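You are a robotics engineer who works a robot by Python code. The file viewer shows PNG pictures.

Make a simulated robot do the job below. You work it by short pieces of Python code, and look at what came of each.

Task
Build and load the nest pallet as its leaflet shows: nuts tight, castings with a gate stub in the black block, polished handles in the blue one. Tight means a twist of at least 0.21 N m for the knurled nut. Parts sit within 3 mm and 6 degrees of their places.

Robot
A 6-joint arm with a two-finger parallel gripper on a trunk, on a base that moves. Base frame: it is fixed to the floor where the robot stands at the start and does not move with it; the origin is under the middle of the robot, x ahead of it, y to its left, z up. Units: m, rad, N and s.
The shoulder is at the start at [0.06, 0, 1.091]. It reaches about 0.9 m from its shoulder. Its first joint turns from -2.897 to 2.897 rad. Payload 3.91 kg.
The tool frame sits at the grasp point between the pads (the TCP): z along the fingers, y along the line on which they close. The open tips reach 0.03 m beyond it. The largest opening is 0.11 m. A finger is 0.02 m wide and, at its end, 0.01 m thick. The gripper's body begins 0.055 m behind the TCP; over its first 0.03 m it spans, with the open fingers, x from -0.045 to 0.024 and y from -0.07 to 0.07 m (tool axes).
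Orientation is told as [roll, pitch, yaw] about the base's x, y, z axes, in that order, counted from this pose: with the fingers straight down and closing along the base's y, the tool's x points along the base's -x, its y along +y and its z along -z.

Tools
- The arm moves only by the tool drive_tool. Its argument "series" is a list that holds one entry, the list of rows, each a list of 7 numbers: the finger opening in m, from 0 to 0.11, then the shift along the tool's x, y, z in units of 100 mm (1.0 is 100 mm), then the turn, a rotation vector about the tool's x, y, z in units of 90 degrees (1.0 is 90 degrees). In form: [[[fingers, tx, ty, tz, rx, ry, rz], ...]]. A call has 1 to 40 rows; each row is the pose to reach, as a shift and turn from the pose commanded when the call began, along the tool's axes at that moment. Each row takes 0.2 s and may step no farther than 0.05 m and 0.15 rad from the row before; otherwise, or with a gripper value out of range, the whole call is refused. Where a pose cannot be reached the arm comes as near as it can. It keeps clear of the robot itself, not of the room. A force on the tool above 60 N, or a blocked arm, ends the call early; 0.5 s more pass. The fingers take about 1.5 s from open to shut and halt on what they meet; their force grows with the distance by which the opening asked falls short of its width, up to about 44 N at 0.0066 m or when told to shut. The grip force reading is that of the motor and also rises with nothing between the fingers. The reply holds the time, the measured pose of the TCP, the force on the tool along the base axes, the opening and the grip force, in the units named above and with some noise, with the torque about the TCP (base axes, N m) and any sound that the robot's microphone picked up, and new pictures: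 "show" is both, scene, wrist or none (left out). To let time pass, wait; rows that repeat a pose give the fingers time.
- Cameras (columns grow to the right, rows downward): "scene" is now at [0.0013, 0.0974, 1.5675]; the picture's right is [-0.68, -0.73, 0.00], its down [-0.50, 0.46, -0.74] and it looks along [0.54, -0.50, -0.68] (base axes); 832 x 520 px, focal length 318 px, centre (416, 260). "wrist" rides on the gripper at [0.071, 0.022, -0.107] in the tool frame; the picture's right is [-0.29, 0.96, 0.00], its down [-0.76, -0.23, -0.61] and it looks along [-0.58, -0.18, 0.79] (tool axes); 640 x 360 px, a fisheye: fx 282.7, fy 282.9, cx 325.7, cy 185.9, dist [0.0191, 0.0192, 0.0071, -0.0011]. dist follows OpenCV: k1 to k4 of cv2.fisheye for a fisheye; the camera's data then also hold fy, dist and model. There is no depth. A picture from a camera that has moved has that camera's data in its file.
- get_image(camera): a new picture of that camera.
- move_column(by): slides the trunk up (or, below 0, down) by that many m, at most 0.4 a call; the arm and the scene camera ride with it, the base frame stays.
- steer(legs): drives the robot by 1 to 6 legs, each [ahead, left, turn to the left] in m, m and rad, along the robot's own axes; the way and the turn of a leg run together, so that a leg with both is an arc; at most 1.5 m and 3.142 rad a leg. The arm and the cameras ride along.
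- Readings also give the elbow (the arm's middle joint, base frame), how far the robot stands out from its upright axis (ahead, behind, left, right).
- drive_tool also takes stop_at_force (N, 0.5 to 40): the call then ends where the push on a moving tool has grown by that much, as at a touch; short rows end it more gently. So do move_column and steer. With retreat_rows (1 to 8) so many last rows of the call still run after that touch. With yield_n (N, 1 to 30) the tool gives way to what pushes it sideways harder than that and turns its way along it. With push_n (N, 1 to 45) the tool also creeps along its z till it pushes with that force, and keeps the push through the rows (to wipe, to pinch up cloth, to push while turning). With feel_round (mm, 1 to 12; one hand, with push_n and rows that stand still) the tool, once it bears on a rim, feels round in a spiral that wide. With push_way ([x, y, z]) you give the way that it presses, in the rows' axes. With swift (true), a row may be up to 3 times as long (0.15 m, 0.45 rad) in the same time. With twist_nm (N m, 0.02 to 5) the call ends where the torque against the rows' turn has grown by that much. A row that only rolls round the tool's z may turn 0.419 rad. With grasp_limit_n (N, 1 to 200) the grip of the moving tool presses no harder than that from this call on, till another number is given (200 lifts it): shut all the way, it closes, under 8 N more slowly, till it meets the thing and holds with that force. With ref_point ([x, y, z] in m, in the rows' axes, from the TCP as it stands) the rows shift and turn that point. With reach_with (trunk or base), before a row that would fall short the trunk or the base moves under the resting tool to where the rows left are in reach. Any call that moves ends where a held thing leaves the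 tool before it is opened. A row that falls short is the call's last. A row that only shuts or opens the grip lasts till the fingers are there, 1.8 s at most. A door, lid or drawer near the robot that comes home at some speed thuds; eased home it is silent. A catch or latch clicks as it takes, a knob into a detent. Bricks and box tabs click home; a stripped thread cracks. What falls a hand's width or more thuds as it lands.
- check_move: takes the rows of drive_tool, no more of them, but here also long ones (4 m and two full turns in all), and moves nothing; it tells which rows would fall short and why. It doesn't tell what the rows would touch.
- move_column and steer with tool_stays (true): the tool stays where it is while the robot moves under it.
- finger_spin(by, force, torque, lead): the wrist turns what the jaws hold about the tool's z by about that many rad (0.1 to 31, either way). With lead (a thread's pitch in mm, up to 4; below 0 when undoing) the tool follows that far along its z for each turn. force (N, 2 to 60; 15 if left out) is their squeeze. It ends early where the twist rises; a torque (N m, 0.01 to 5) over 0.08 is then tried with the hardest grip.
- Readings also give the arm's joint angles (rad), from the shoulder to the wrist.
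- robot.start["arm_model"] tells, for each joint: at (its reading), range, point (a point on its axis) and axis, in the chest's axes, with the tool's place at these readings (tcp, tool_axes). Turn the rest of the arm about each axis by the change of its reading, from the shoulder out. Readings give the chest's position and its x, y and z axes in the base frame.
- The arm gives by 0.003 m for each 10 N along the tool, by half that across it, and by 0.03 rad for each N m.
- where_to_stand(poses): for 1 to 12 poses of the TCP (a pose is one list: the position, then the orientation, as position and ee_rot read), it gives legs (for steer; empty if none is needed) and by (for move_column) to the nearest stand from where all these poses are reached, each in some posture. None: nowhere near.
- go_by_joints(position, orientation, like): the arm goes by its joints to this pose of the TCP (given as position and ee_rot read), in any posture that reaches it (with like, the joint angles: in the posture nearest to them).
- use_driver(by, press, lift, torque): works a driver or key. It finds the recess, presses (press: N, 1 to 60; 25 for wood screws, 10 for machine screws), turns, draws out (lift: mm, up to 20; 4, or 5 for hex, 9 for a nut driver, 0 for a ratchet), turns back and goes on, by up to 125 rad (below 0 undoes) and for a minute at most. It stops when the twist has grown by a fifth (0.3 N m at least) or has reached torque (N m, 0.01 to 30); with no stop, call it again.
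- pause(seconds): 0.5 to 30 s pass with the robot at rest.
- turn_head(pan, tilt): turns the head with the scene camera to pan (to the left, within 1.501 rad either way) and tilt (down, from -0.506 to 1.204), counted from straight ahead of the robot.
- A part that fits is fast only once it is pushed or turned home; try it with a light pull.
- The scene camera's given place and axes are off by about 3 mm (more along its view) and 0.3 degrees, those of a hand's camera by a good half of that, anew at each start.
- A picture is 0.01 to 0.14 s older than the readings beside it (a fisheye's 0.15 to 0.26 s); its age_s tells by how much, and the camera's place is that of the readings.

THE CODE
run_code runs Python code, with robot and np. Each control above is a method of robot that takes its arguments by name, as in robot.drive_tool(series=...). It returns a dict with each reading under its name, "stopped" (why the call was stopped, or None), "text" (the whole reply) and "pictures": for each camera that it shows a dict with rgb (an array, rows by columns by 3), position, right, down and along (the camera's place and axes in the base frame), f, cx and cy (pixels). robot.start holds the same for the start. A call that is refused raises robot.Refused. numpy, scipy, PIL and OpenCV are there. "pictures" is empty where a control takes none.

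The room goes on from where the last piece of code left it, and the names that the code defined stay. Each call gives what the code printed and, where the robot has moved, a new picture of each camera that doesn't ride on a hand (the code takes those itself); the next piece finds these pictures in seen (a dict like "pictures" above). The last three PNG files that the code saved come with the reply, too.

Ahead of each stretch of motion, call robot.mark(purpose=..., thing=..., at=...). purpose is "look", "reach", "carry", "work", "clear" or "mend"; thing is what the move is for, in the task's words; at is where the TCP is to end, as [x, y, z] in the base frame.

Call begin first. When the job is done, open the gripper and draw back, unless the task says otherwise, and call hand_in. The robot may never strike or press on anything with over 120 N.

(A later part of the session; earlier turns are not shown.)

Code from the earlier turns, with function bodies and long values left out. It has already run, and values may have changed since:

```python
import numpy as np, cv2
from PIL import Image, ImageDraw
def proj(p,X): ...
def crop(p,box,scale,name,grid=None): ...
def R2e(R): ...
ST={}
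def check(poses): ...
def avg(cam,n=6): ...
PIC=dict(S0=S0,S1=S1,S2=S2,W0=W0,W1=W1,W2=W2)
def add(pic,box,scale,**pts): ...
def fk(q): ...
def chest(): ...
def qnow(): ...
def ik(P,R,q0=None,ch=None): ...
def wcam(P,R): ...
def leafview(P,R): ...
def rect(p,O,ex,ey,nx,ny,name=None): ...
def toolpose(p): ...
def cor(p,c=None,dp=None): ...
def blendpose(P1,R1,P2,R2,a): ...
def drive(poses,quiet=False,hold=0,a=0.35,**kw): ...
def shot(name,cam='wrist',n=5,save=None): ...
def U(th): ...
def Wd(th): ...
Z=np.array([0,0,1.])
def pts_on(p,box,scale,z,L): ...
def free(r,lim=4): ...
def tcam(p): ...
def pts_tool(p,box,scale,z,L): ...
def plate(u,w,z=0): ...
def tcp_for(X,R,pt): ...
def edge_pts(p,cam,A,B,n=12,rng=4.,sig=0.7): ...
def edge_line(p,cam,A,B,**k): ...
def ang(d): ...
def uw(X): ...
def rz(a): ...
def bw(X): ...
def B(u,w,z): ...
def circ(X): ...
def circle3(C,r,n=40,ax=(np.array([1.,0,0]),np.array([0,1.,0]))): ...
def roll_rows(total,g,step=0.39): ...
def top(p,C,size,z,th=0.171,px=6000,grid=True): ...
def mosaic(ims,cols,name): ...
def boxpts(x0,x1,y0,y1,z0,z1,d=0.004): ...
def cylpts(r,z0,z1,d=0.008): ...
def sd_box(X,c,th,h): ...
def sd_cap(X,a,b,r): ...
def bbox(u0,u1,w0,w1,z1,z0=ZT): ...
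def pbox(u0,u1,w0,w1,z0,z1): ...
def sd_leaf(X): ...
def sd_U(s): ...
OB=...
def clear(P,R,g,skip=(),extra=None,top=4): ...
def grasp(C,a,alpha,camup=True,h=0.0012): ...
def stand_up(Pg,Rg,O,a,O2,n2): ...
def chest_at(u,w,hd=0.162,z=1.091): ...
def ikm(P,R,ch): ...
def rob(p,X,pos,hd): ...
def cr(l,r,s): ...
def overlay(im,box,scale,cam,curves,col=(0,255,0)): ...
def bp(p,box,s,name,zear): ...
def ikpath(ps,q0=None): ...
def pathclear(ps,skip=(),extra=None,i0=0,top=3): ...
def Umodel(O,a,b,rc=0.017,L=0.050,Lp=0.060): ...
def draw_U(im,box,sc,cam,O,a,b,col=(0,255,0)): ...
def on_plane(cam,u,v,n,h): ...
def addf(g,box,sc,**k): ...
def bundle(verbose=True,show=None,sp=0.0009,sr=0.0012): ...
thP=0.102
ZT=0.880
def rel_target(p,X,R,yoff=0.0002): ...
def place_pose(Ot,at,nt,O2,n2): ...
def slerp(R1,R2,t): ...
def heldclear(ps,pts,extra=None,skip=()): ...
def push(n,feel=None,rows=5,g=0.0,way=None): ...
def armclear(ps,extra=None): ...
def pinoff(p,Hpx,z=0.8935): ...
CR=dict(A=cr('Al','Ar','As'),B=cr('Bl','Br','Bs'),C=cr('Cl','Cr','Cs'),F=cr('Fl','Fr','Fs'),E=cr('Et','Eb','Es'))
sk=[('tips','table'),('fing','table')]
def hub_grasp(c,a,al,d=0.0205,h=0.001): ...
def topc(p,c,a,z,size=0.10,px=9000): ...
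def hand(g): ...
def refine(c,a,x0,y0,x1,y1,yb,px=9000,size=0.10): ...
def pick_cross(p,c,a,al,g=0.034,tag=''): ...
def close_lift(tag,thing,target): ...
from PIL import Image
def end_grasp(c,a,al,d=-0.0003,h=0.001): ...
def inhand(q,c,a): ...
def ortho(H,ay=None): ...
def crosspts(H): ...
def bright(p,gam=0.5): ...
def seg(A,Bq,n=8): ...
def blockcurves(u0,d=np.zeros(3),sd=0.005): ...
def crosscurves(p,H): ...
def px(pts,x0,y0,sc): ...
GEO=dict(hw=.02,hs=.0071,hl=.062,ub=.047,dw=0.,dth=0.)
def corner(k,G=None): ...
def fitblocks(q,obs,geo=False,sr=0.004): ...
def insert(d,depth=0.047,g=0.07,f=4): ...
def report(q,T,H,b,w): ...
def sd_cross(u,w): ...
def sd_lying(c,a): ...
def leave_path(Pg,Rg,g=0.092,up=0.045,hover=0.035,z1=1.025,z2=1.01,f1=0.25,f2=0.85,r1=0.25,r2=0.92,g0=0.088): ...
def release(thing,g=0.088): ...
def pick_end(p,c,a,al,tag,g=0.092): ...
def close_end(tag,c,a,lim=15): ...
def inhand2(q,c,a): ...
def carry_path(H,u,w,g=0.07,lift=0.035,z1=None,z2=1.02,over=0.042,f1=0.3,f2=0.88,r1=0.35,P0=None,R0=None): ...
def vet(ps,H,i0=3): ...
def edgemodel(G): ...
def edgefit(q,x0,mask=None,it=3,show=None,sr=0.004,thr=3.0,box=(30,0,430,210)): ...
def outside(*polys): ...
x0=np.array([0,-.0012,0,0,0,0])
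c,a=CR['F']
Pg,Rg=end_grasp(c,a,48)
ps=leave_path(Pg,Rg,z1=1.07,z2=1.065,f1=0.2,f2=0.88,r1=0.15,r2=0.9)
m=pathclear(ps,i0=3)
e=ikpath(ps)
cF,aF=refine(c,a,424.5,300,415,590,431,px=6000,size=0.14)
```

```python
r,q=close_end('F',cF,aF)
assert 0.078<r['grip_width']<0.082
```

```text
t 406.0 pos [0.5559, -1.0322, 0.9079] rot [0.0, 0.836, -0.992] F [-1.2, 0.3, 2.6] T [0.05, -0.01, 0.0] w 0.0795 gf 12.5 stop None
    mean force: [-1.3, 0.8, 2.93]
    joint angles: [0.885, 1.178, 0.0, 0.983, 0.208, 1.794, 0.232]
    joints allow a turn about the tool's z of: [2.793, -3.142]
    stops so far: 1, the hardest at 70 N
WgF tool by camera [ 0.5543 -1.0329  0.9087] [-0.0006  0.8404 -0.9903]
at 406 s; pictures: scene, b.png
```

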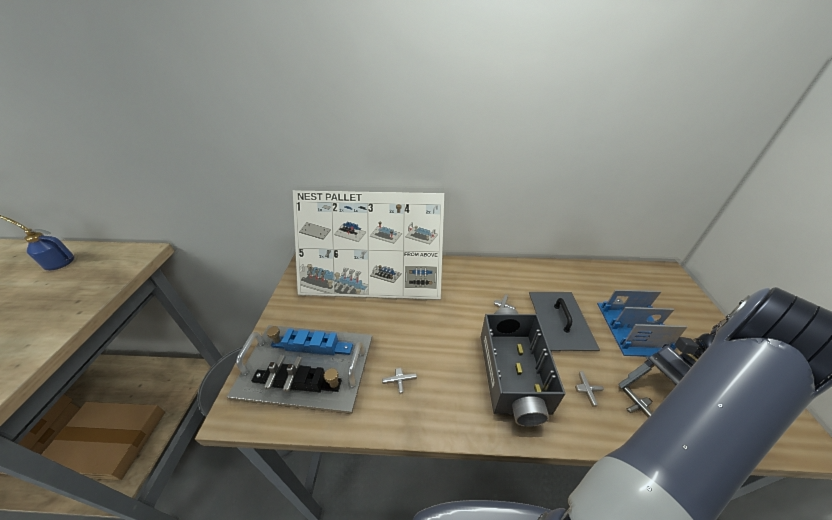

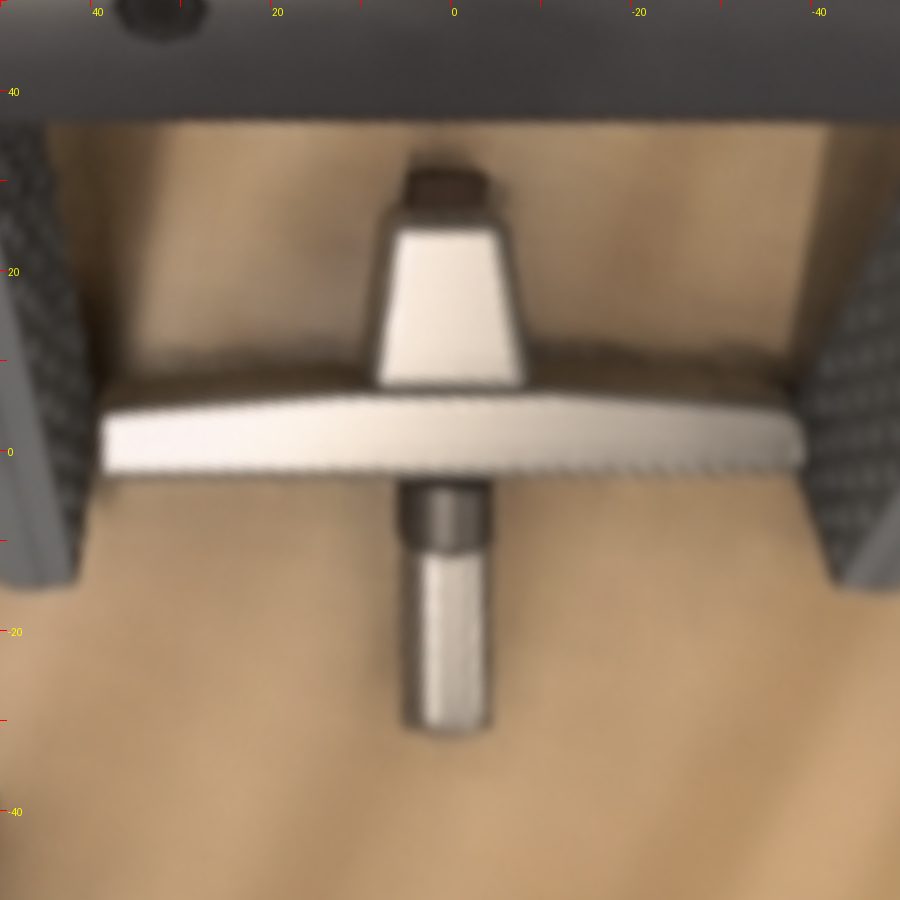

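```python
c2,a2=refine(cF,aF,450,300,452,720,477,px=9000,size=0.10)
HF=inhand2(PIC['WgF'],c2,a2); print(HF); del OB['xF']
ps,Pp,Rp=carry_path(HF,-.047,-.041,lift=0.06,z1=1.07,z2=1.06,f1=0.13,f2=0.85,r1=0.1,over=0.043)
if vet(ps,HF):
    robot.mark(purpose='carry',thing='casting with a gate stub',at=list(map(float,Pp)))
    r=drive(ps,hold=2,grasp_limit_n=40)
    q=shot('WF2',n=6); qc=cor(q); box=(30,0,430,210); sc=4
    im=crop(bright(q),box,sc,'b.png',10)
    overlay(im,box,sc,qc,[seg(corner(a_),corner(b_)) for a_,b_ in edgemodel(GEO)]); overlay(im,box,sc,qc,crosscurves(q,HF),(255,0,0)); im.save('b.png')
```

```text
bench by touch 0.880845327766058
(array([-0.0079,  0.0001,  0.0239]), array([ 0.6671, -0.0062,  0.7449]), array([ 0.7449, -0.0004, -0.6672]))
31 rows
clear [(0.0329, 'tips', 'black', 30), (0.0334, 'tips', 'nutF', 29), (0.0335, 'tips', 'box', 16)]
held [(0.0095, 'black', 27), (0.0159, 'nutF', 26), (0.0175, 'black', 26), (0.0189, 'nutF', 25)]
ik err 0.0 min [-0.68  0.27  0.99  0.21  0.55 -1.83] max [0.88 1.18 1.94 1.22 1.87 0.25] max step 0.11
arm [(0.0584, 'rack', 0), (0.0612, 'rack', 1)]
t 413.5 pos [0.4384, -0.3425, 0.9872] rot [0.005, -0.729, 1.67] F [0.3, 1.0, -2.0] T [-0.03, 0.0, 0.01] w 0.0791 gf 41.4 stop None
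    mean force: [-0.09, 0.27, -1.22]
    joint angles: [-0.684, 0.607, 0.0, 1.782, 1.223, 0.546, -1.84]
    joints allow a turn about the tool's z of: [4.712, -1.047]
    stops so far: 1, the hardest at 70 N
WF2 tool by camera [ 0.4391 -0.3431  0.9871] [ 0.0042 -0.7299  1.6683]
at 414 s; pictures: scene, b.png
```

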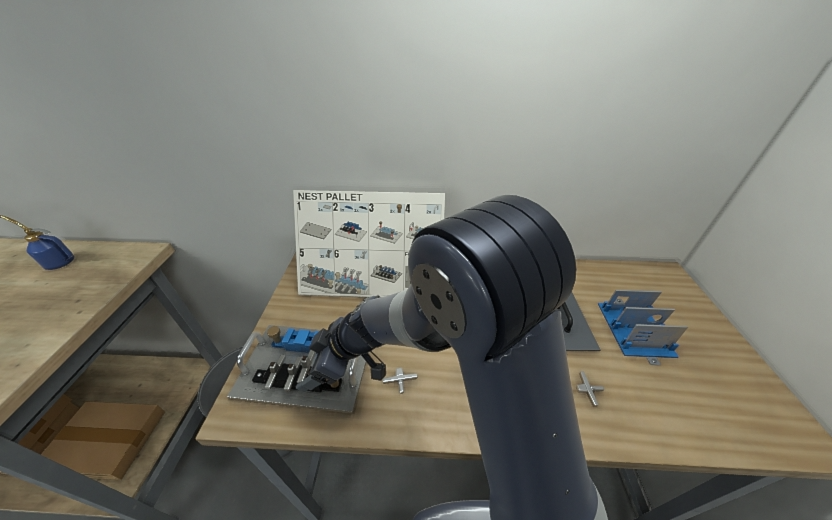

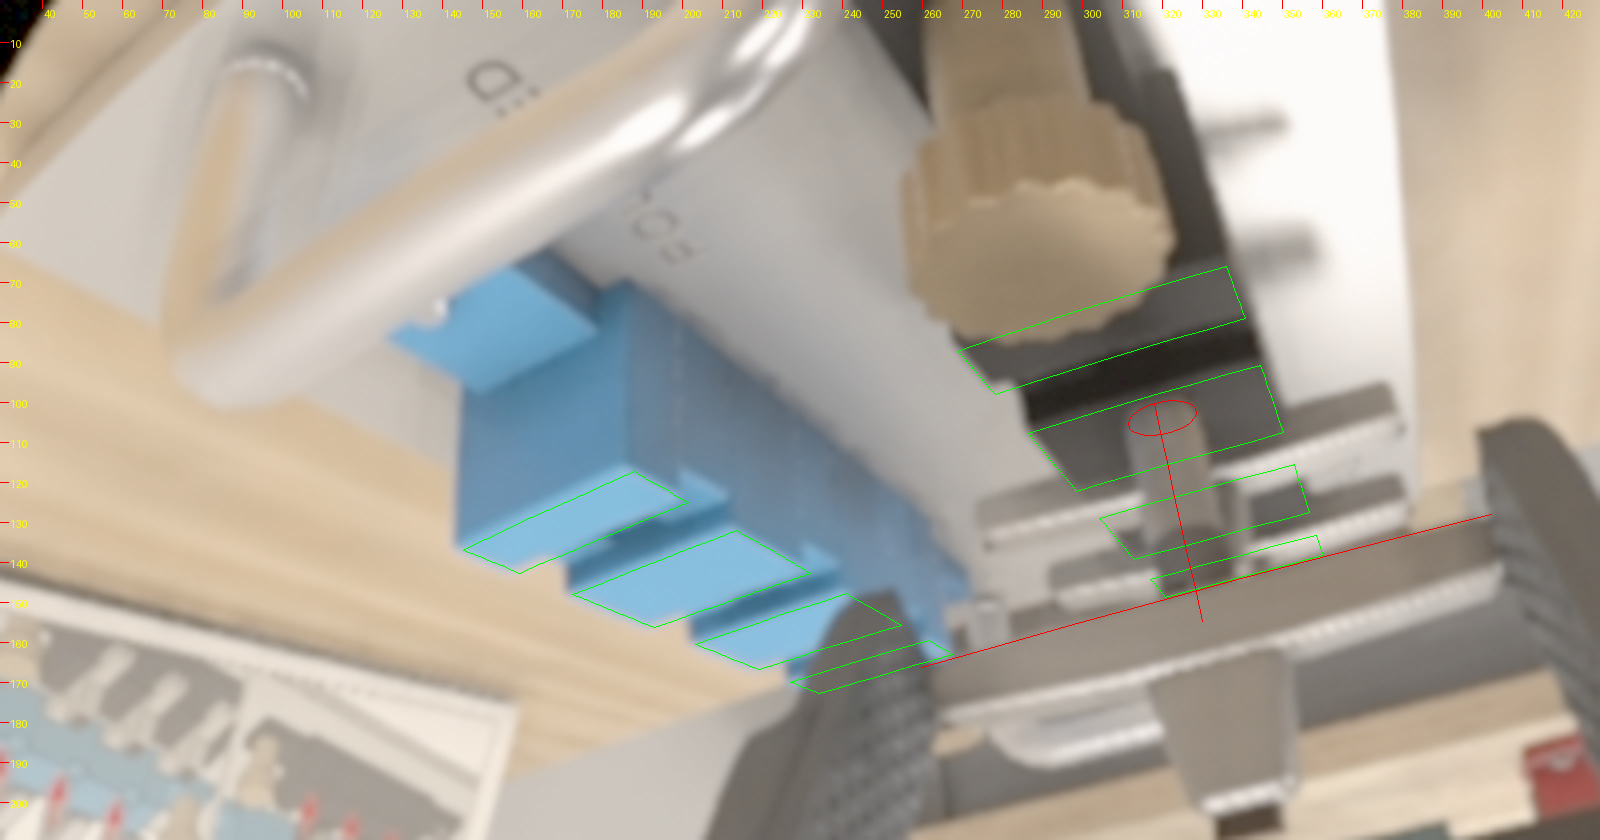

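```python
M=outside([(215,230),(230,160),(240,146),(254,145),(260,160),(400,122),(395,100),(430,98),(470,230)],[(307,95),(332,93),(342,145),(314,150)],[(250,0),(305,0),(326,60),(310,82),(280,89),(255,75)],[(270,122),(382,92),(385,140),(275,160)])
q=PIC['WF2']; T_,x_=edgefit(q,x0,M,show='b.png'); e=report(q,T_,HF,-1,-.04)
print('commanded',ps[-1][0],'est',ST['P'])
```

```text
n 149 shift [-0.001  -0.004   0.0012] rot [-0.001   0.0015 -0.0008] rms 0.6002344236825762 sd [0.0002 0.0003 0.0002 0.0017 0.0015 0.0018]
tip - pocket (u,w,z) [-0.0025  0.0002  0.0089] O [-0.0026  0.0002  0.0419] stem dir [ 0.003  -0.0005 -1.    ] n [-0.0013 -1.      0.0005]
commanded [ 0.4425 -0.3407  0.9863] est [ 0.4411 -0.3413  0.9866]
at 414 s; pictures: b.png
```

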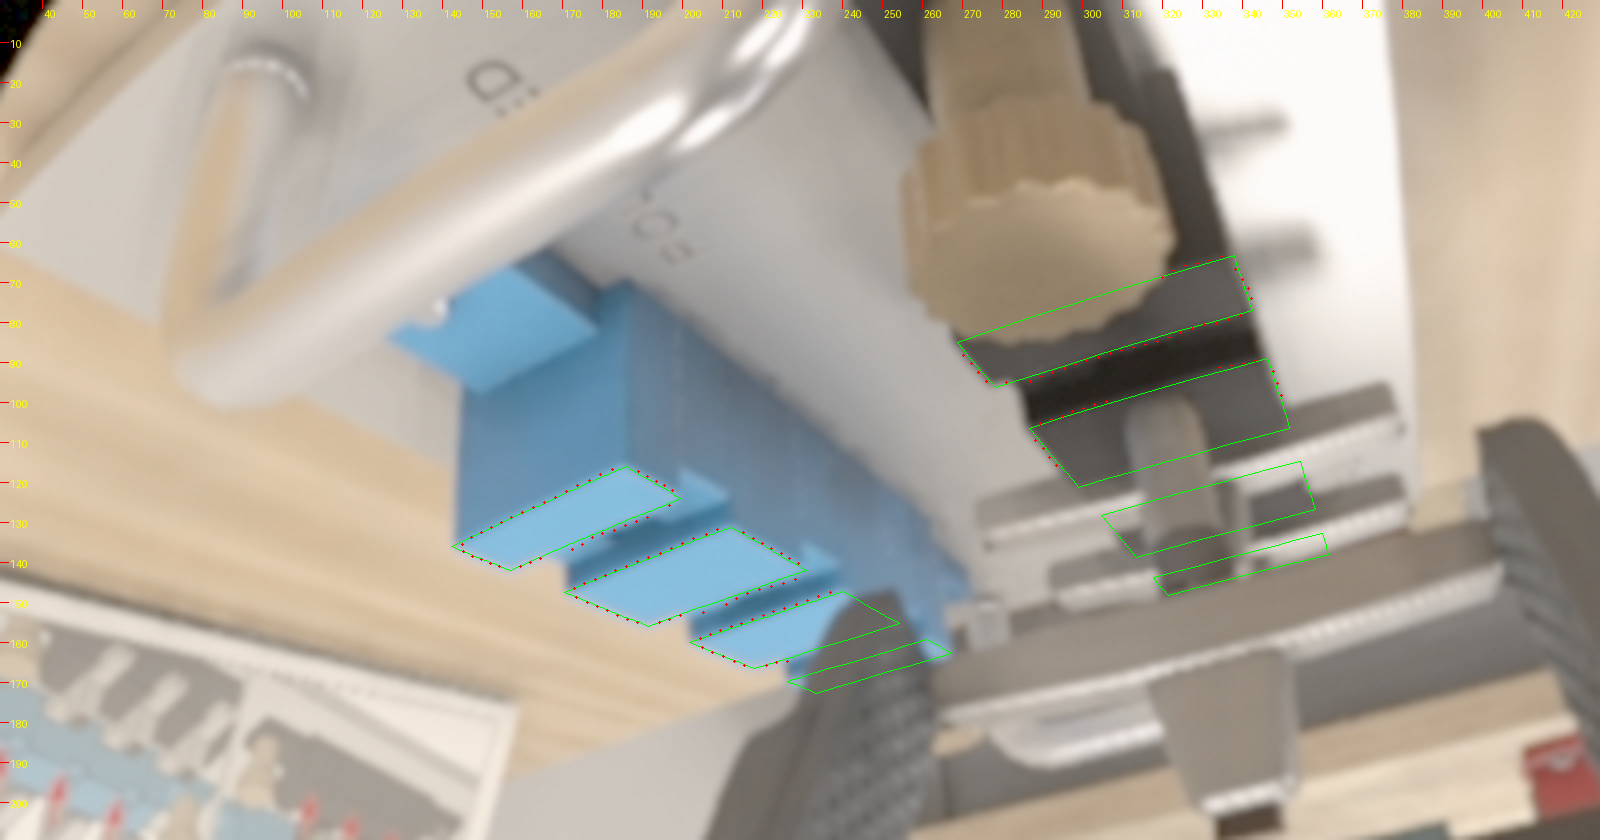

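```python
P0=ST['P']+0.0023*U(thP)+0.0003*Wd(thP); R=ST['R']
r=drive([(P0-h*Z,R,0.07) for h in (0.003,0.007,0.011)],stop_at_force=4,hold=1)
q=shot('WF3',n=6)
M=outside([(215,230),(230,160),(240,146),(254,145),(260,160),(400,122),(395,100),(430,98),(470,230)],[(307,95),(332,93),(342,145),(314,150)],[(250,0),(315,0),(336,80),(320,102),(285,109),(255,95)],[(270,135),(382,105),(385,160),(275,170)])
T_,x_=edgefit(q,np.array([-.001,-.003,.001,0,0,0]),M,show='b.png'); e=report(q,T_,HF,-1,-.04)
```

```text
t 414.5 pos [0.4417, -0.3417, 0.9769] rot [0.005, -0.731, 1.669] F [0.5, 0.9, -0.3] T [0.04, 0.0, -0.02] w 0.0791 gf 41.7 stop None
    joint angles: [-0.679, 0.639, 0.0, 1.777, 1.267, 0.543, -1.894]
    joints allow a turn about the tool's z of: [4.887, -1.047]
    stops so far: 1, the hardest at 70 N
WF3 tool by camera [ 0.4431 -0.3413  0.9764] [ 0.0059 -0.7305  1.6683]
n 120 shift [ 0.0001 -0.0013 -0.001 ] rot [-0.0003  0.0007 -0.001 ] rms 0.5110204211754673 sd [0.0001 0.0003 0.0001 0.0016 0.0013 0.0019]
tip - pocket (u,w,z) [ 0.0003 -0.001   0.0006] O [ 0.0002 -0.001   0.0336] stem dir [ 0.0018  0.0001 -1.    ] n [-0.0002 -1.     -0.0001]
at 415 s; pictures: scene, b.png
```

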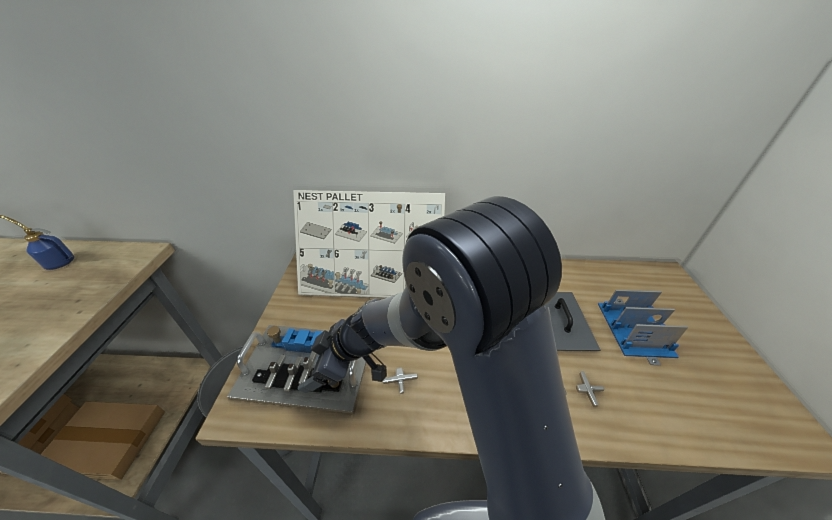

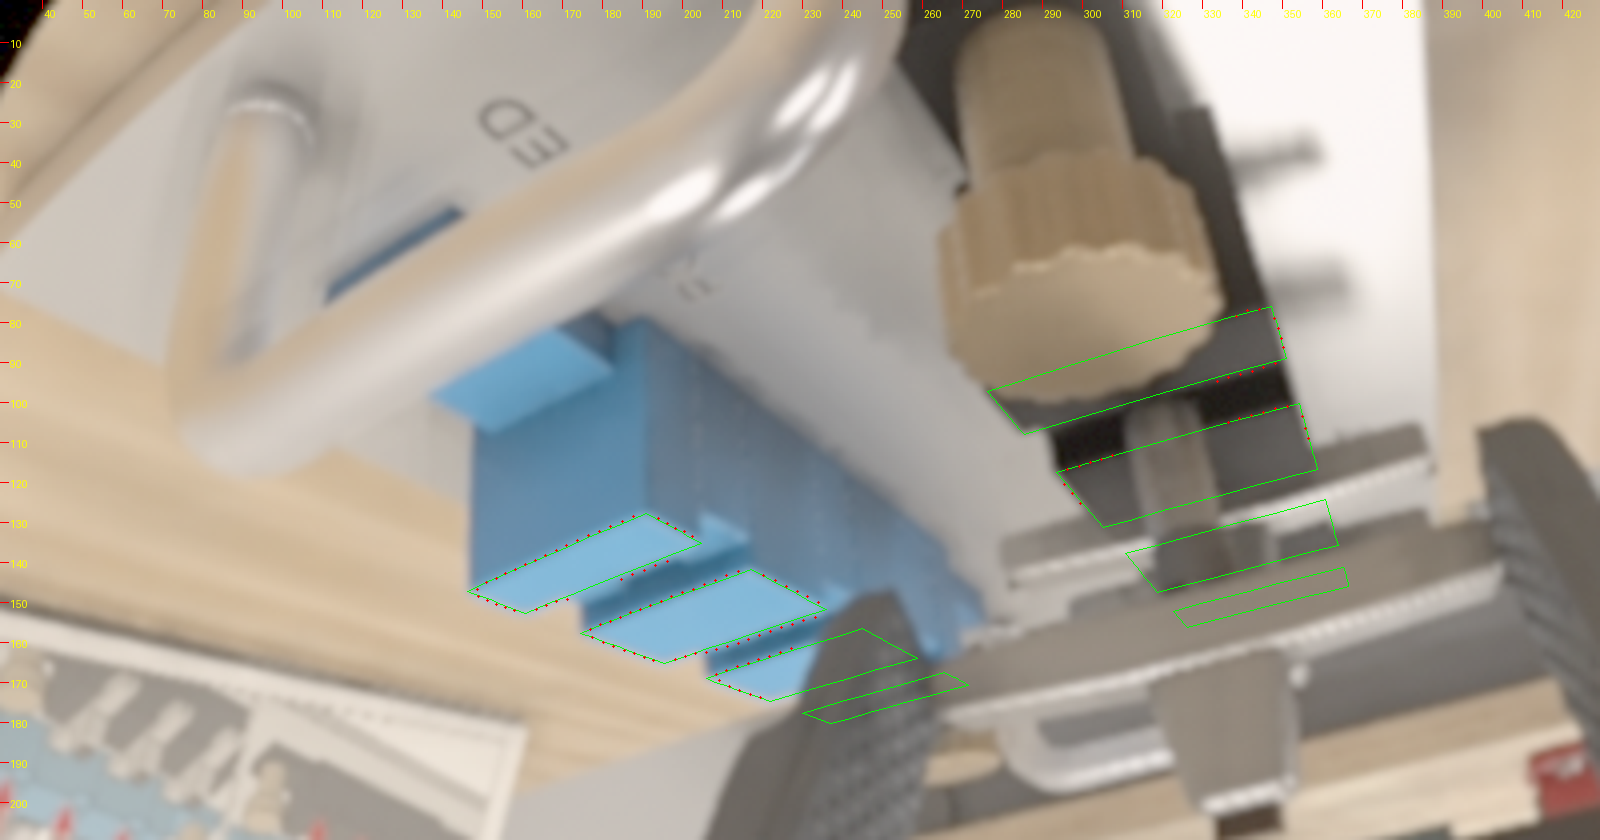

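```python
r=insert(-0.0002*U(thP)+0.0007*Wd(thP),depth=0.041)
q=shot('WF4',n=5); crop(bright(q),(130,40,440,220),5,'b.png',10)
print('O above the top',report(q,lambda X:X+np.array([0,-.002,0]),HF,-1,-.04)[2]+.033)
```

```text
t 417.1 pos [0.4418, -0.3403, 0.9456] rot [0.007, -0.735, 1.67] F [0.7, 1.1, 0.7] T [0.02, 0.03, -0.01] w 0.0791 gf 41.7 stop stopped in row 10: the force on the tool changed by as much as was asked; the commanded pose now lies on the row's line, as far along as the tool got
    joint angles: [-0.681, 0.719, 0.0, 1.782, 1.41, 0.524, -2.059]
    joints allow a turn about the tool's z of: [5.061, -0.873]
    stops so far: 1, the hardest at 70 N
    stopped in row 10: the force on the tool changed by as much as was asked; the commanded pose now lies on the row's line, as far along as the tool got
went down 0.031299999999999994
WF4 tool by camera [ 0.4425 -0.3409  0.9443] [ 0.0063 -0.7336  1.6671]
tip - pocket (u,w,z) [-0.0002  0.0003 -0.0325] O [-0.0002  0.0002  0.0005] stem dir [ 0.0015  0.0033 -1.    ] n [-0.0011 -1.     -0.0033]
O above the top 0.0005429985590633402
at 417 s; pictures: scene, b.png
```

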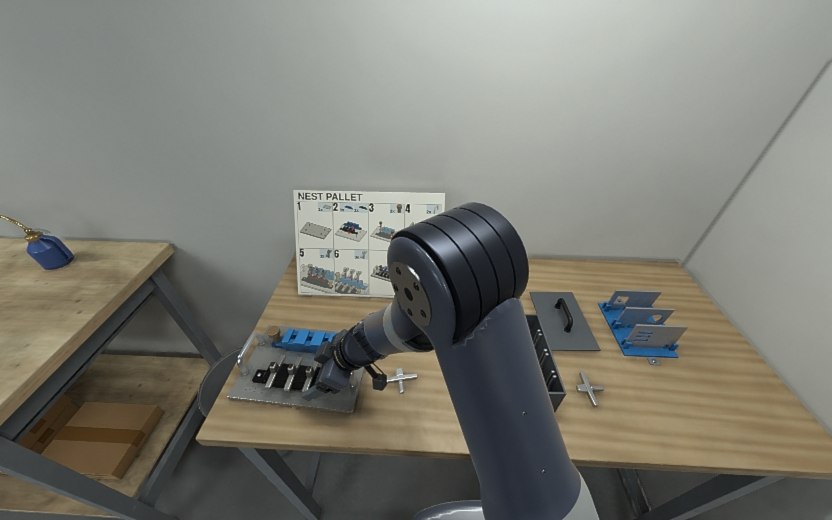

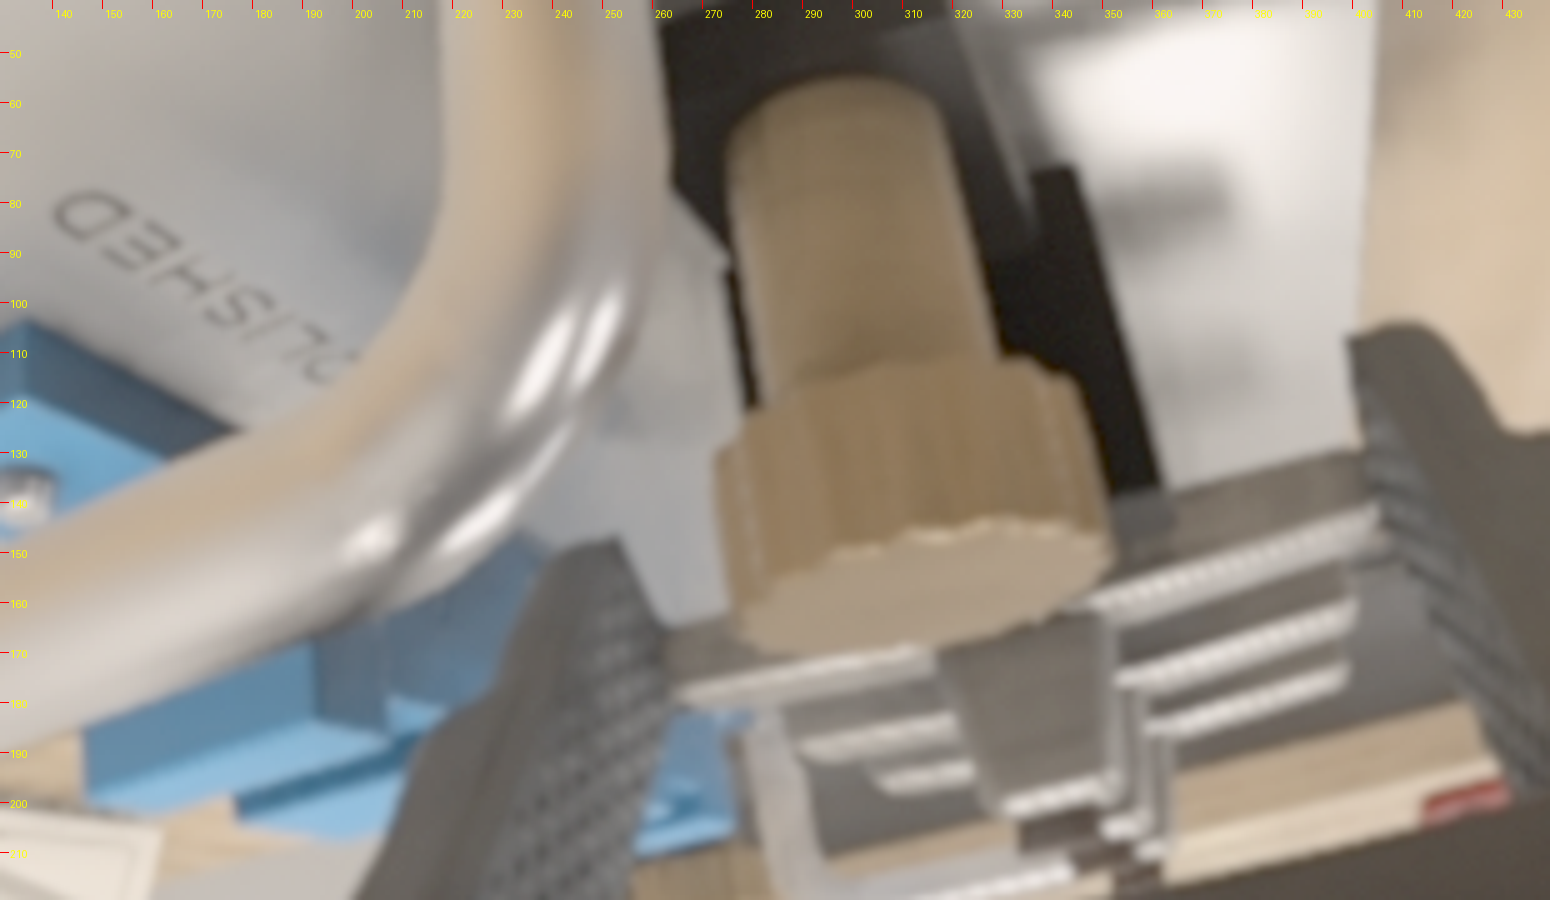

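```python
OB['pF']=sd_cross(-.047,-.04)
c,a=CR['B']
Pg,Rg=end_grasp(c,a,50); print('B',clear(Pg,Rg,0.092,skip=sk+['xB']),ikm(Pg,Rg,chest()))
c,a=CR['D']
for al in (35,40,43,45,48):
    Pg,Rg=end_grasp(c,a,al); print('D',al,clear(Pg,Rg,0.092,skip=sk+['xD'],top=3),ikm(Pg,Rg,chest()))
    for w in (.04,0,-.04):
        P,R=stand_up(Pg,Rg,c,a,plate(.047,w,.036),-Wd(thP)); print('     ',w,clear(P,R,0.086,top=4),ikm(P,R,chest()))
c,a=CR['E']
for al in (0,10,15,20):
    Pg,Rg=end_grasp(c,a,al); print('E',al,clear(Pg,Rg,0.092,skip=sk+['xE'],top=3),ikm(Pg,Rg,chest()))
```

```text
B [(0.0146, 'body', 'UR'), (0.0162, 'fing', 'UR'), (0.0214, 'fing', 'plate'), (0.0257, 'body', 'plate')] (array([-0.46,  1.15,  1.06,  0.2 ,  1.78,  0.21]), 'ok')
D 35 [(0.0095, 'fing', 'stubB'), (0.0163, 'tips', 'stubB'), (0.0263, 'wrist', 'leaf')] (array([-0.1 ,  1.23,  0.75, -0.54,  1.48, -0.96]), 'ok')
      0.04 [(-0.0047, 'cam', 'UR'), (-0.0026, 'fing', 'pC'), (0.001, 'tips', 'pA'), (0.0084, 'fing', 'pA')] (array([-0.62,  0.98,  1.39,  1.54,  0.68, -2.13]), 'ok')
      0 [(-0.0026, 'fing', 'pF'), (0.001, 'tips', 'pC'), (0.0084, 'fing', 'pC'), (0.0104, 'tips', 'pF')] (array([-0.56,  0.94,  1.49,  1.55,  0.73, -2.22]), 'ok')
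      -0.04 [(-0.0004, 'body', 'UR'), (0.001, 'tips', 'pF'), (0.0084, 'fing', 'pF'), (0.0136, 'fing', 'UR')] (array([-0.48,  0.91,  1.57,  1.55,  0.77, -2.29]), 'ok')
D 40 [(0.0081, 'wrist', 'leaf'), (0.0109, 'fing', 'stubB'), (0.0174, 'tips', 'stubB')] (array([-0.13,  1.27,  0.7 , -0.6 ,  1.55, -0.94]), 'ok')
      0.04 [(-0.005, 'cam', 'UR'), (-0.0009, 'fing', 'pC'), (0.001, 'tips', 'pA'), (0.0085, 'fing', 'pA')] (array([-0.64,  0.96,  1.37,  1.36,  0.64, -1.95]), 'ok')
      0 [(-0.0009, 'fing', 'pF'), (0.001, 'tips', 'pC'), (0.0085, 'fing', 'pC'), (0.0101, 'tips', 'pF')] (array([-0.58,  0.91,  1.47,  1.4 ,  0.67, -2.06]), 'ok')
      -0.04 [(0.001, 'tips', 'pF'), (0.0073, 'body', 'UR'), (0.0085, 'fing', 'pF'), (0.014, 'fing', 'black')] (array([-0.51,  0.88,  1.55,  1.41,  0.71, -2.14]), 'ok')
D 43 [(-0.0013, 'wrist', 'leaf'), (0.0117, 'fing', 'stubB'), (0.0181, 'tips', 'stubB')] (array([-0.14,  1.3 ,  0.67, -0.64,  1.59, -0.94]), 'ok')
      0.04 [(-0.0049, 'cam', 'UR'), (0.0005, 'fing', 'pC'), (0.001, 'tips', 'pA'), (0.0087, 'fing', 'pA')] (array([-0.65,  0.95,  1.35,  1.24,  0.62, -1.83]), 'ok')
      0 [(0.0005, 'fing', 'pF'), (0.001, 'tips', 'pC'), (0.0087, 'fing', 'pC'), (0.0101, 'tips', 'pF')] (array([-0.59,  0.9 ,  1.45,  1.29,  0.65, -1.94]), 'ok')
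      -0.04 [(0.001, 'tips', 'pF'), (0.0087, 'fing', 'pF'), (0.0121, 'body', 'UR'), (0.014, 'fing', 'black')] (array([-0.52,  0.86,  1.54,  1.32,  0.68, -2.04]), 'ok')
D 45 [(-0.0016, 'wrist', 'leaf'), (0.0123, 'fing', 'stubB'), (0.0184, 'tips', 'stubB')] (array([-0.15,  1.32,  0.64, -0.66,  1.62, -0.93]), 'ok')
      0.04 [(0.001, 'cam', 'UR'), (0.001, 'tips', 'pA'), (0.0019, 'fing', 'pC'), (0.0089, 'fing', 'pA')] (array([-0.66,  0.94,  1.33,  1.16,  0.62, -1.75]), 'ok')
      0 [(0.001, 'tips', 'pC'), (0.0019, 'fing', 'pF'), (0.0089, 'fing', 'pC'), (0.0101, 'tips', 'pF')] (array([-0.6 ,  0.9 ,  1.44,  1.21,  0.64, -1.87]), 'ok')
      -0.04 [(0.001, 'tips', 'pF'), (0.0089, 'fing', 'pF'), (0.014, 'fing', 'black'), (0.0153, 'body', 'UR')] (array([-0.53,  0.85,  1.53,  1.25,  0.66, -1.97]), 'ok')
D 48 [(-0.0019, 'wrist', 'leaf'), (0.0132, 'fing', 'stubB'), (0.019, 'tips', 'stubB')] (array([-0.16,  1.35,  0.61, -0.7 ,  1.67, -0.93]), 'ok')
      0.04 [(0.001, 'tips', 'pA'), (0.0031, 'fing', 'pC'), (0.0092, 'fing', 'pA'), (0.0101, 'cam', 'UR')] (array([-0.67,  0.94,  1.31,  1.03,  0.62, -1.62]), 'ok')
      0 [(0.001, 'tips', 'pC'), (0.0031, 'fing', 'pF'), (0.0092, 'fing', 'pC'), (0.0101, 'tips', 'pF')] (array([-0.61,  0.89,  1.42,  1.09,  0.63, -1.74]), 'ok')
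      -0.04 [(0.001, 'tips', 'pF'), (0.0092, 'fing', 'pF'), (0.0141, 'fing', 'black'), (0.019, 'fing', 'nutF')] (array([-0.55,  0.84,  1.51,  1.14,  0.65, -1.86]), 'ok')
E 0 [(0.04, 'fing', 'lid'), (0.0452, 'tips', 'lid'), (0.0544, 'body', 'box')] (array([ 0.56,  0.68,  1.76,  0.  ,  0.7 , -2.17]), 'ok')
E 10 [(0.0363, 'body', 'box'), (0.0406, 'fing', 'lid'), (0.0452, 'tips', 'lid')] (array([ 0.47,  0.65,  1.83, -0.28,  0.59, -1.85]), 'ok')
E 15 [(0.0264, 'body', 'box'), (0.0399, 'wrist', 'box'), (0.0405, 'fing', 'lid')] (array([ 0.43,  0.65,  1.87, -0.45,  0.56, -1.65]), 'ok')
E 20 [(0.0159, 'body', 'box'), (0.0289, 'wrist', 'box'), (0.0404, 'fing', 'lid')] (array([ 0.38,  0.65,  1.89, -0.64,  0.55, -1.43]), 'ok')
at 417 s; pictures: none, as the robot has not moved
```

```python
c,a=CR['B']; Pg,Rg=end_grasp(c,a,50)
ps=leave_path(Pg,Rg,z1=1.03,z2=1.015,f1=0.25,f2=0.95,r1=0.2,r2=0.9); print(len(ps)); m=pathclear(ps,i0=3); e=ikpath(ps); armclear(ps)
print(clear(ps[0][0],ps[0][1],.088))
if m>0.012 and e<1e-3:
    release('casting with a gate stub')
    robot.mark(purpose='reach',thing='polished handle',at=list(map(float,Pg)))
    r=drive(ps,hold=1)
    q=shot('WB1',n=5); topc(q,c,a,ZT+0.012,size=0.14,px=6000).save('a.png')
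    s=shot('SB1','scene',n=5); crop(s,(230,280,450,420),6,'c.png',10)
    p_=tcam(PIC['WgC']); p_['position']=np.array(p_['position'])
    X=np.array([[[0.0095,y,z] for y in np.arange(-.07,.07,1e-4)] for z in np.arange(-.03,.035,1e-4)])
    uv=proj(p_,X).astype(np.float32); im=Image.fromarray(cv2.remap(bright(p_)['rgb'],uv[...,0],uv[...,1],cv2.INTER_CUBIC)); d=ImageDraw.Draw(im)
    for y in (-.0569,-.0499,-.0399,.0399,.0499,.0569): d.line([((y+.07)*1e4,0),((y+.07)*1e4,650)],fill=(0,255,0))
    for z in (0,.008,.0295): d.line([(0,(z+.03)*1e4),(1400,(z+.03)*1e4)],fill=(255,0,0))
    im.save('b.png')
```

```text
19
clear [(0.0189, 'body', 'UR', 18), (0.0224, 'fing', 'UR', 18), (0.0253, 'fing', 'UR', 17)]
ik err 0.0 min [-0.68  0.52  1.07  0.2   0.54 -1.95] max [-0.46  1.09  1.77  1.31  1.83  0.22] max step 0.32
arm [(0.1078, 'leaf', 18), (0.119, 'leaf', 17)]
[(0.0054, 'tips', 'pF'), (0.0216, 'tips', 'blue'), (0.0242, 'tips', 'black'), (0.0251, 'fing', 'blue')]
opened 0.0882 [0.2, -0.6, 0.4]
t 422.0 pos [0.5122, -0.4956, 0.9402] rot [-0.012, 0.875, 0.359] F [0.3, 0.0, -0.7] T [0.01, 0.0, -0.02] w 0.0915 gf 0.0 stop None
    joint angles: [-0.459, 1.089, 0.0, 1.077, 0.202, 1.827, 0.225]
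    joints allow a turn about the tool's z of: [2.793, -3.142]
    stops so far: 1, the hardest at 70 N
WB1 tool by camera [ 0.5099 -0.4956  0.9401] [-0.0121  0.8755  0.3574]
at 422 s; pictures: scene, a.png, c.png, b.png
```

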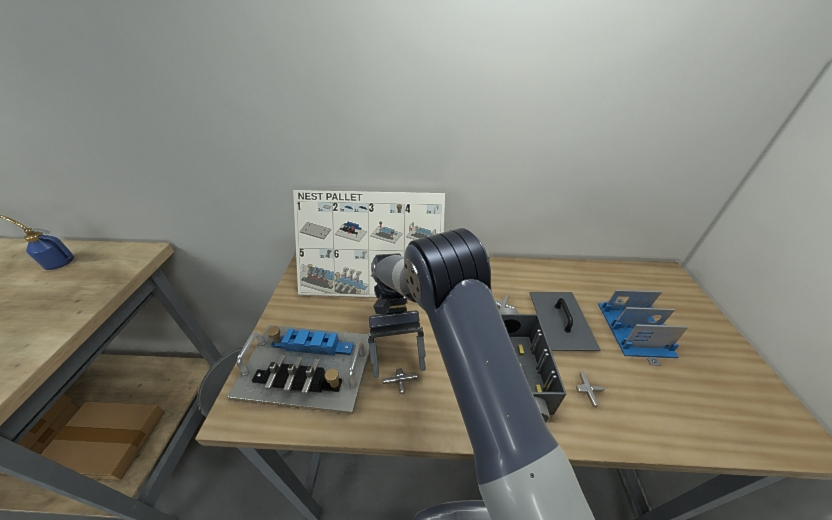

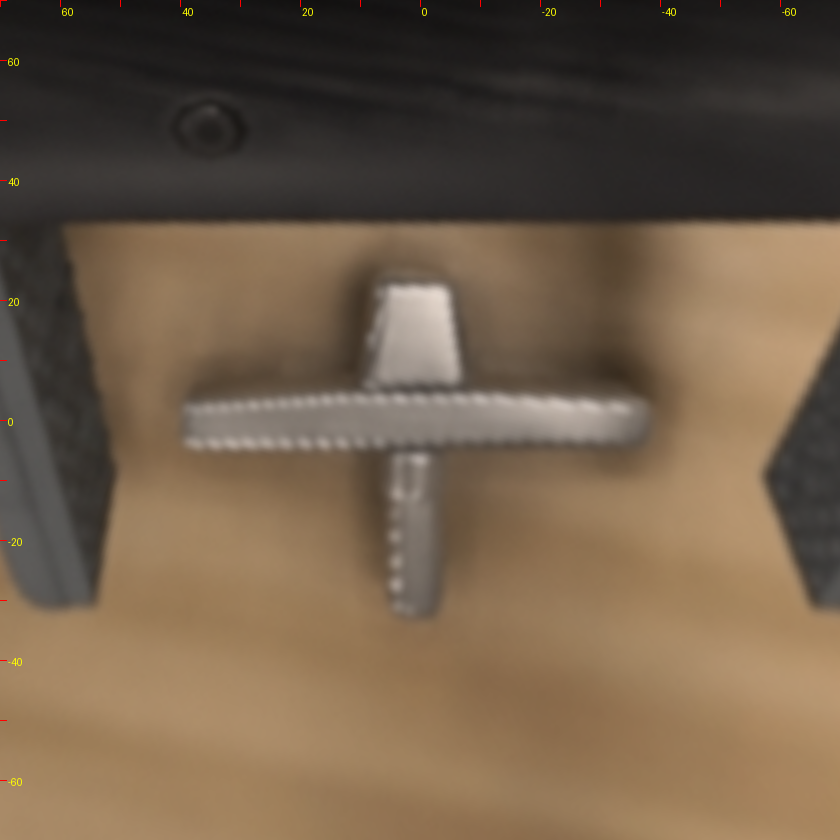

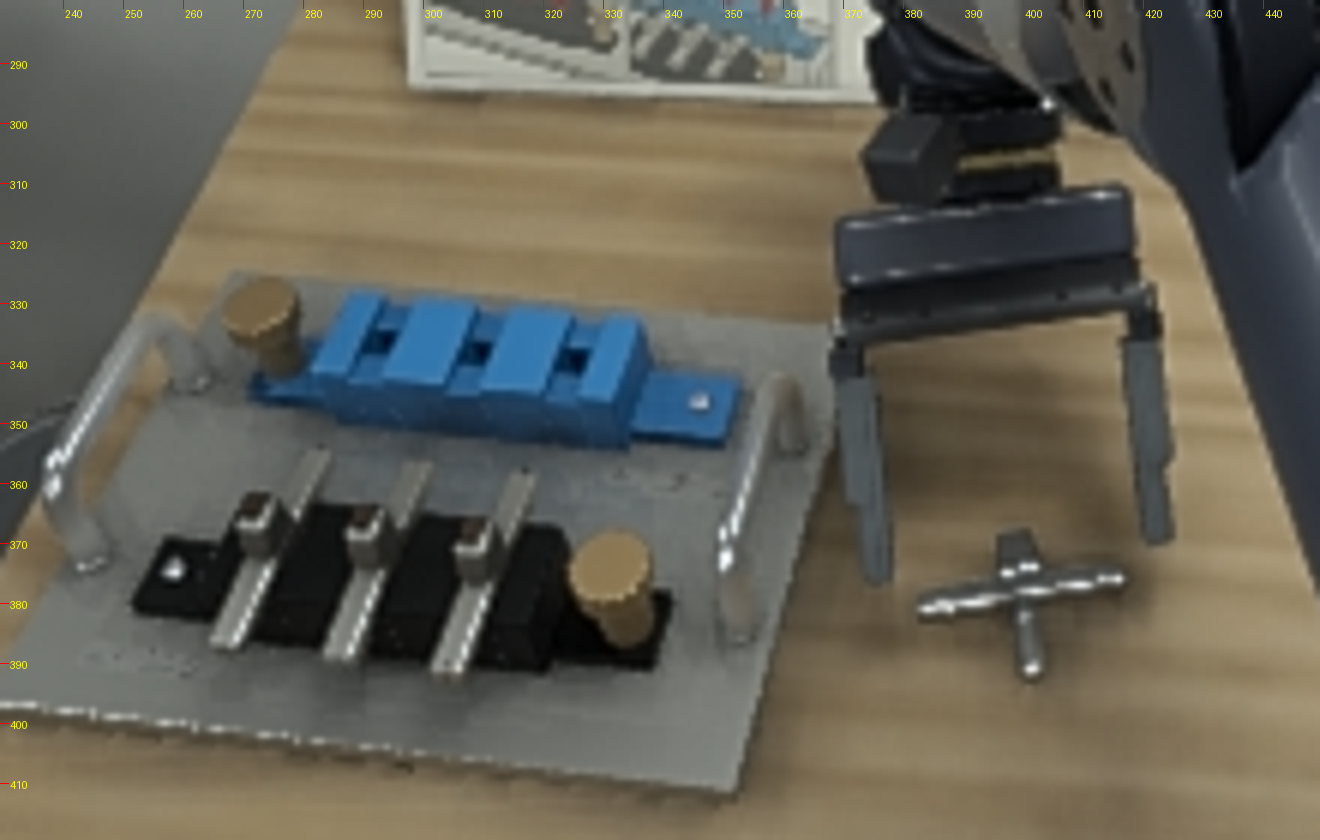

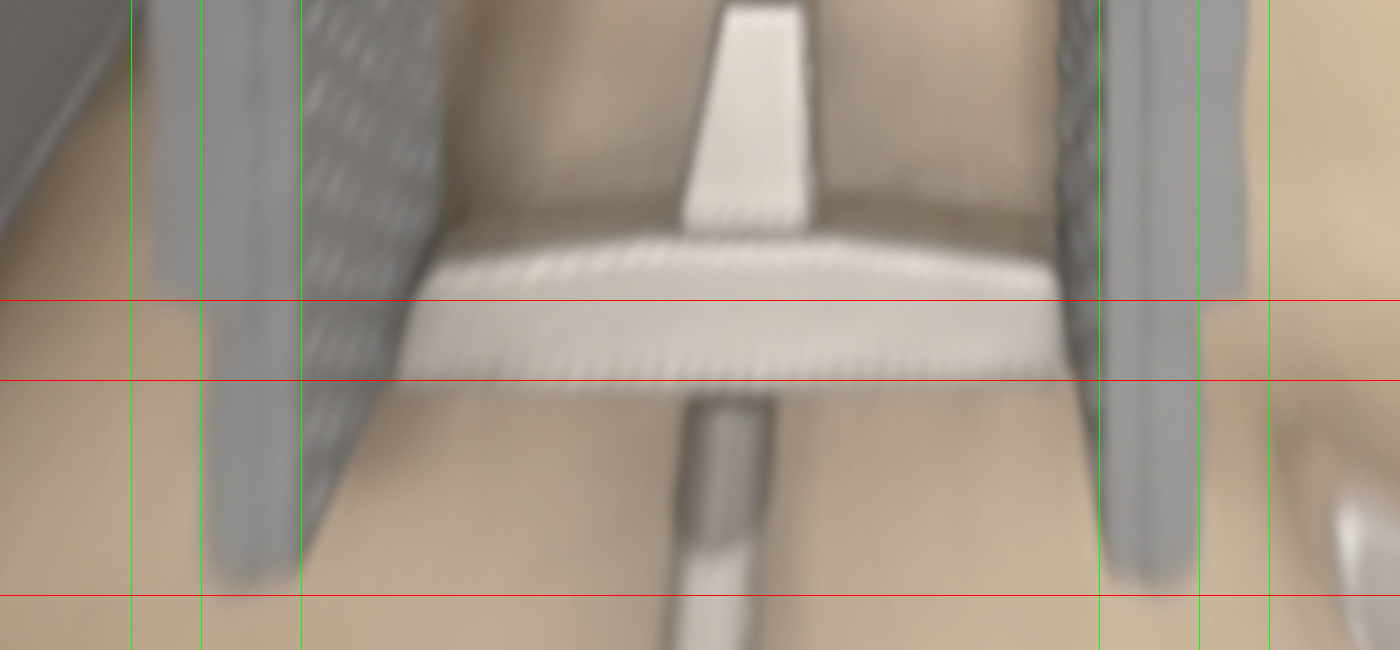

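```python
_hand0=hand
def hand(g):
    H=_hand0(g)
    H['tips']=np.vstack([boxpts(-.01,.01,g/2,g/2+.01,.002,.0295),boxpts(-.01,.01,-g/2-.01,-g/2,.002,.0295)])
    H['fing']=np.vstack([boxpts(-.011,.011,g/2,g/2+.0155,-.055,.002),boxpts(-.011,.011,-g/2-.0155,-g/2,-.055,.002)])
    return H
cB,aB=refine(c,a,416,300,417,600,451,px=6000,size=0.14); CR['B']=(cB,aB)
print(ST['P'],ST['mP'],ps[-1][0])
im=pick_end(PIC['WB1'],cB,aB,50,'B')
```

```text
[ 0.5115 -0.4956  0.9416] [ 0.5122 -0.4956  0.9402] [ 0.5112 -0.4955  0.9423]
target [ 0.5101 -0.4952  0.9073] shift [ 0.0003  0.0001 -0.0328] [(0.0138, 'body', 'UR'), (0.0175, 'fing', 'UR')]
t 424.5 pos [0.5114, -0.496, 0.9069] rot [-0.001, 0.874, 0.367] F [-1.2, 0.0, -0.4] T [0.01, 0.02, 0.0] w 0.0857 gf 0.0 stop stopped in row 6: the force on the tool changed by as much as was asked; the commanded pose now lies on the row's line, as far along as the tool got
    joint angles: [-0.457, 1.152, 0.0, 1.066, 0.201, 1.775, 0.208]
    joints allow a turn about the tool's z of: [2.793, -3.142]
    stops so far: 1, the hardest at 70 N
    stopped in row 6: the force on the tool changed by as much as was asked; the commanded pose now lies on the row's line, as far along as the tool got
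WtB tool by camera [ 0.5118 -0.4952  0.9069] [-0.      0.8747  0.3694]
at 424 s; pictures: scene, a.png
```

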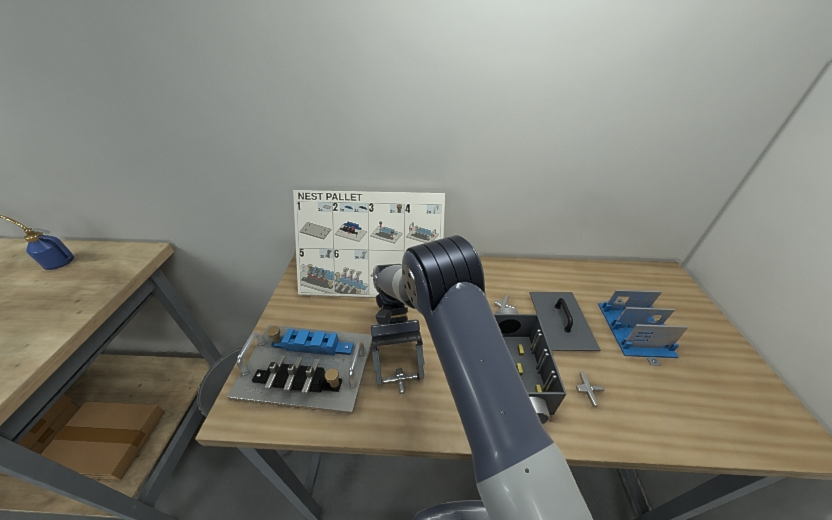

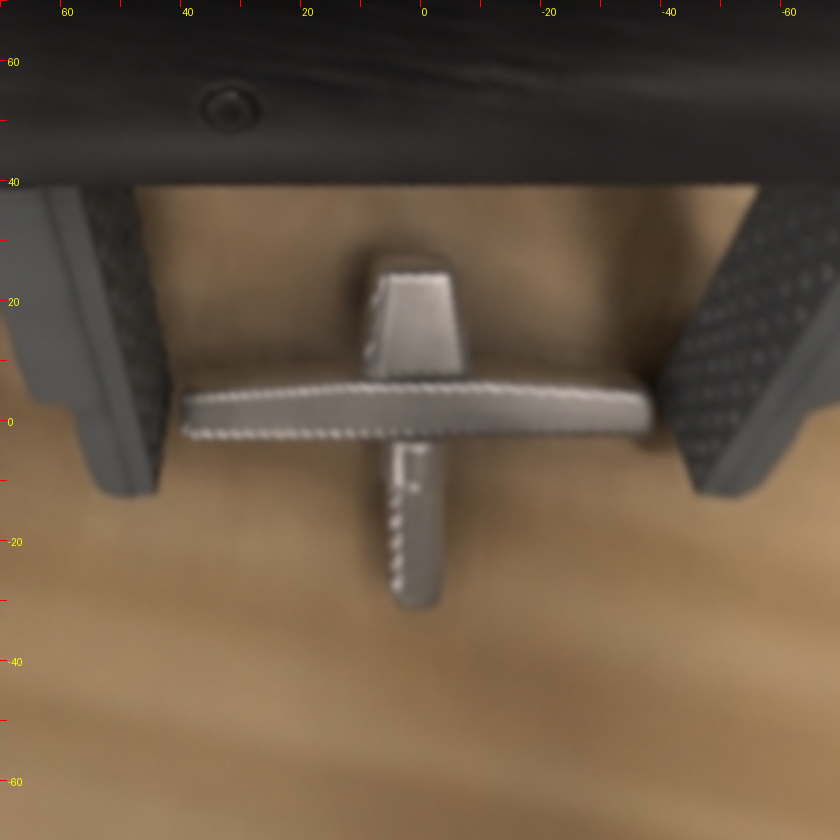

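```python
r,q=close_end('B',cB,aB)
assert 0.078<r['grip_width']<0.082
```

```text
t 425.6 pos [0.513, -0.4959, 0.9082] rot [0.008, 0.874, 0.376] F [0.0, -0.2, 0.5] T [-0.06, -0.05, 0.0] w 0.0797 gf 12.9 stop None
    mean force: [0.28, 0.27, -0.2]
    joint angles: [-0.454, 1.154, 0.0, 1.063, 0.202, 1.778, 0.204]
    joints allow a turn about the tool's z of: [2.793, -3.142]
    stops so far: 1, the hardest at 70 N
WgB tool by camera [ 0.5121 -0.4963  0.9083] [0.008  0.8759 0.3752]
at 426 s; pictures: scene, b.png
```

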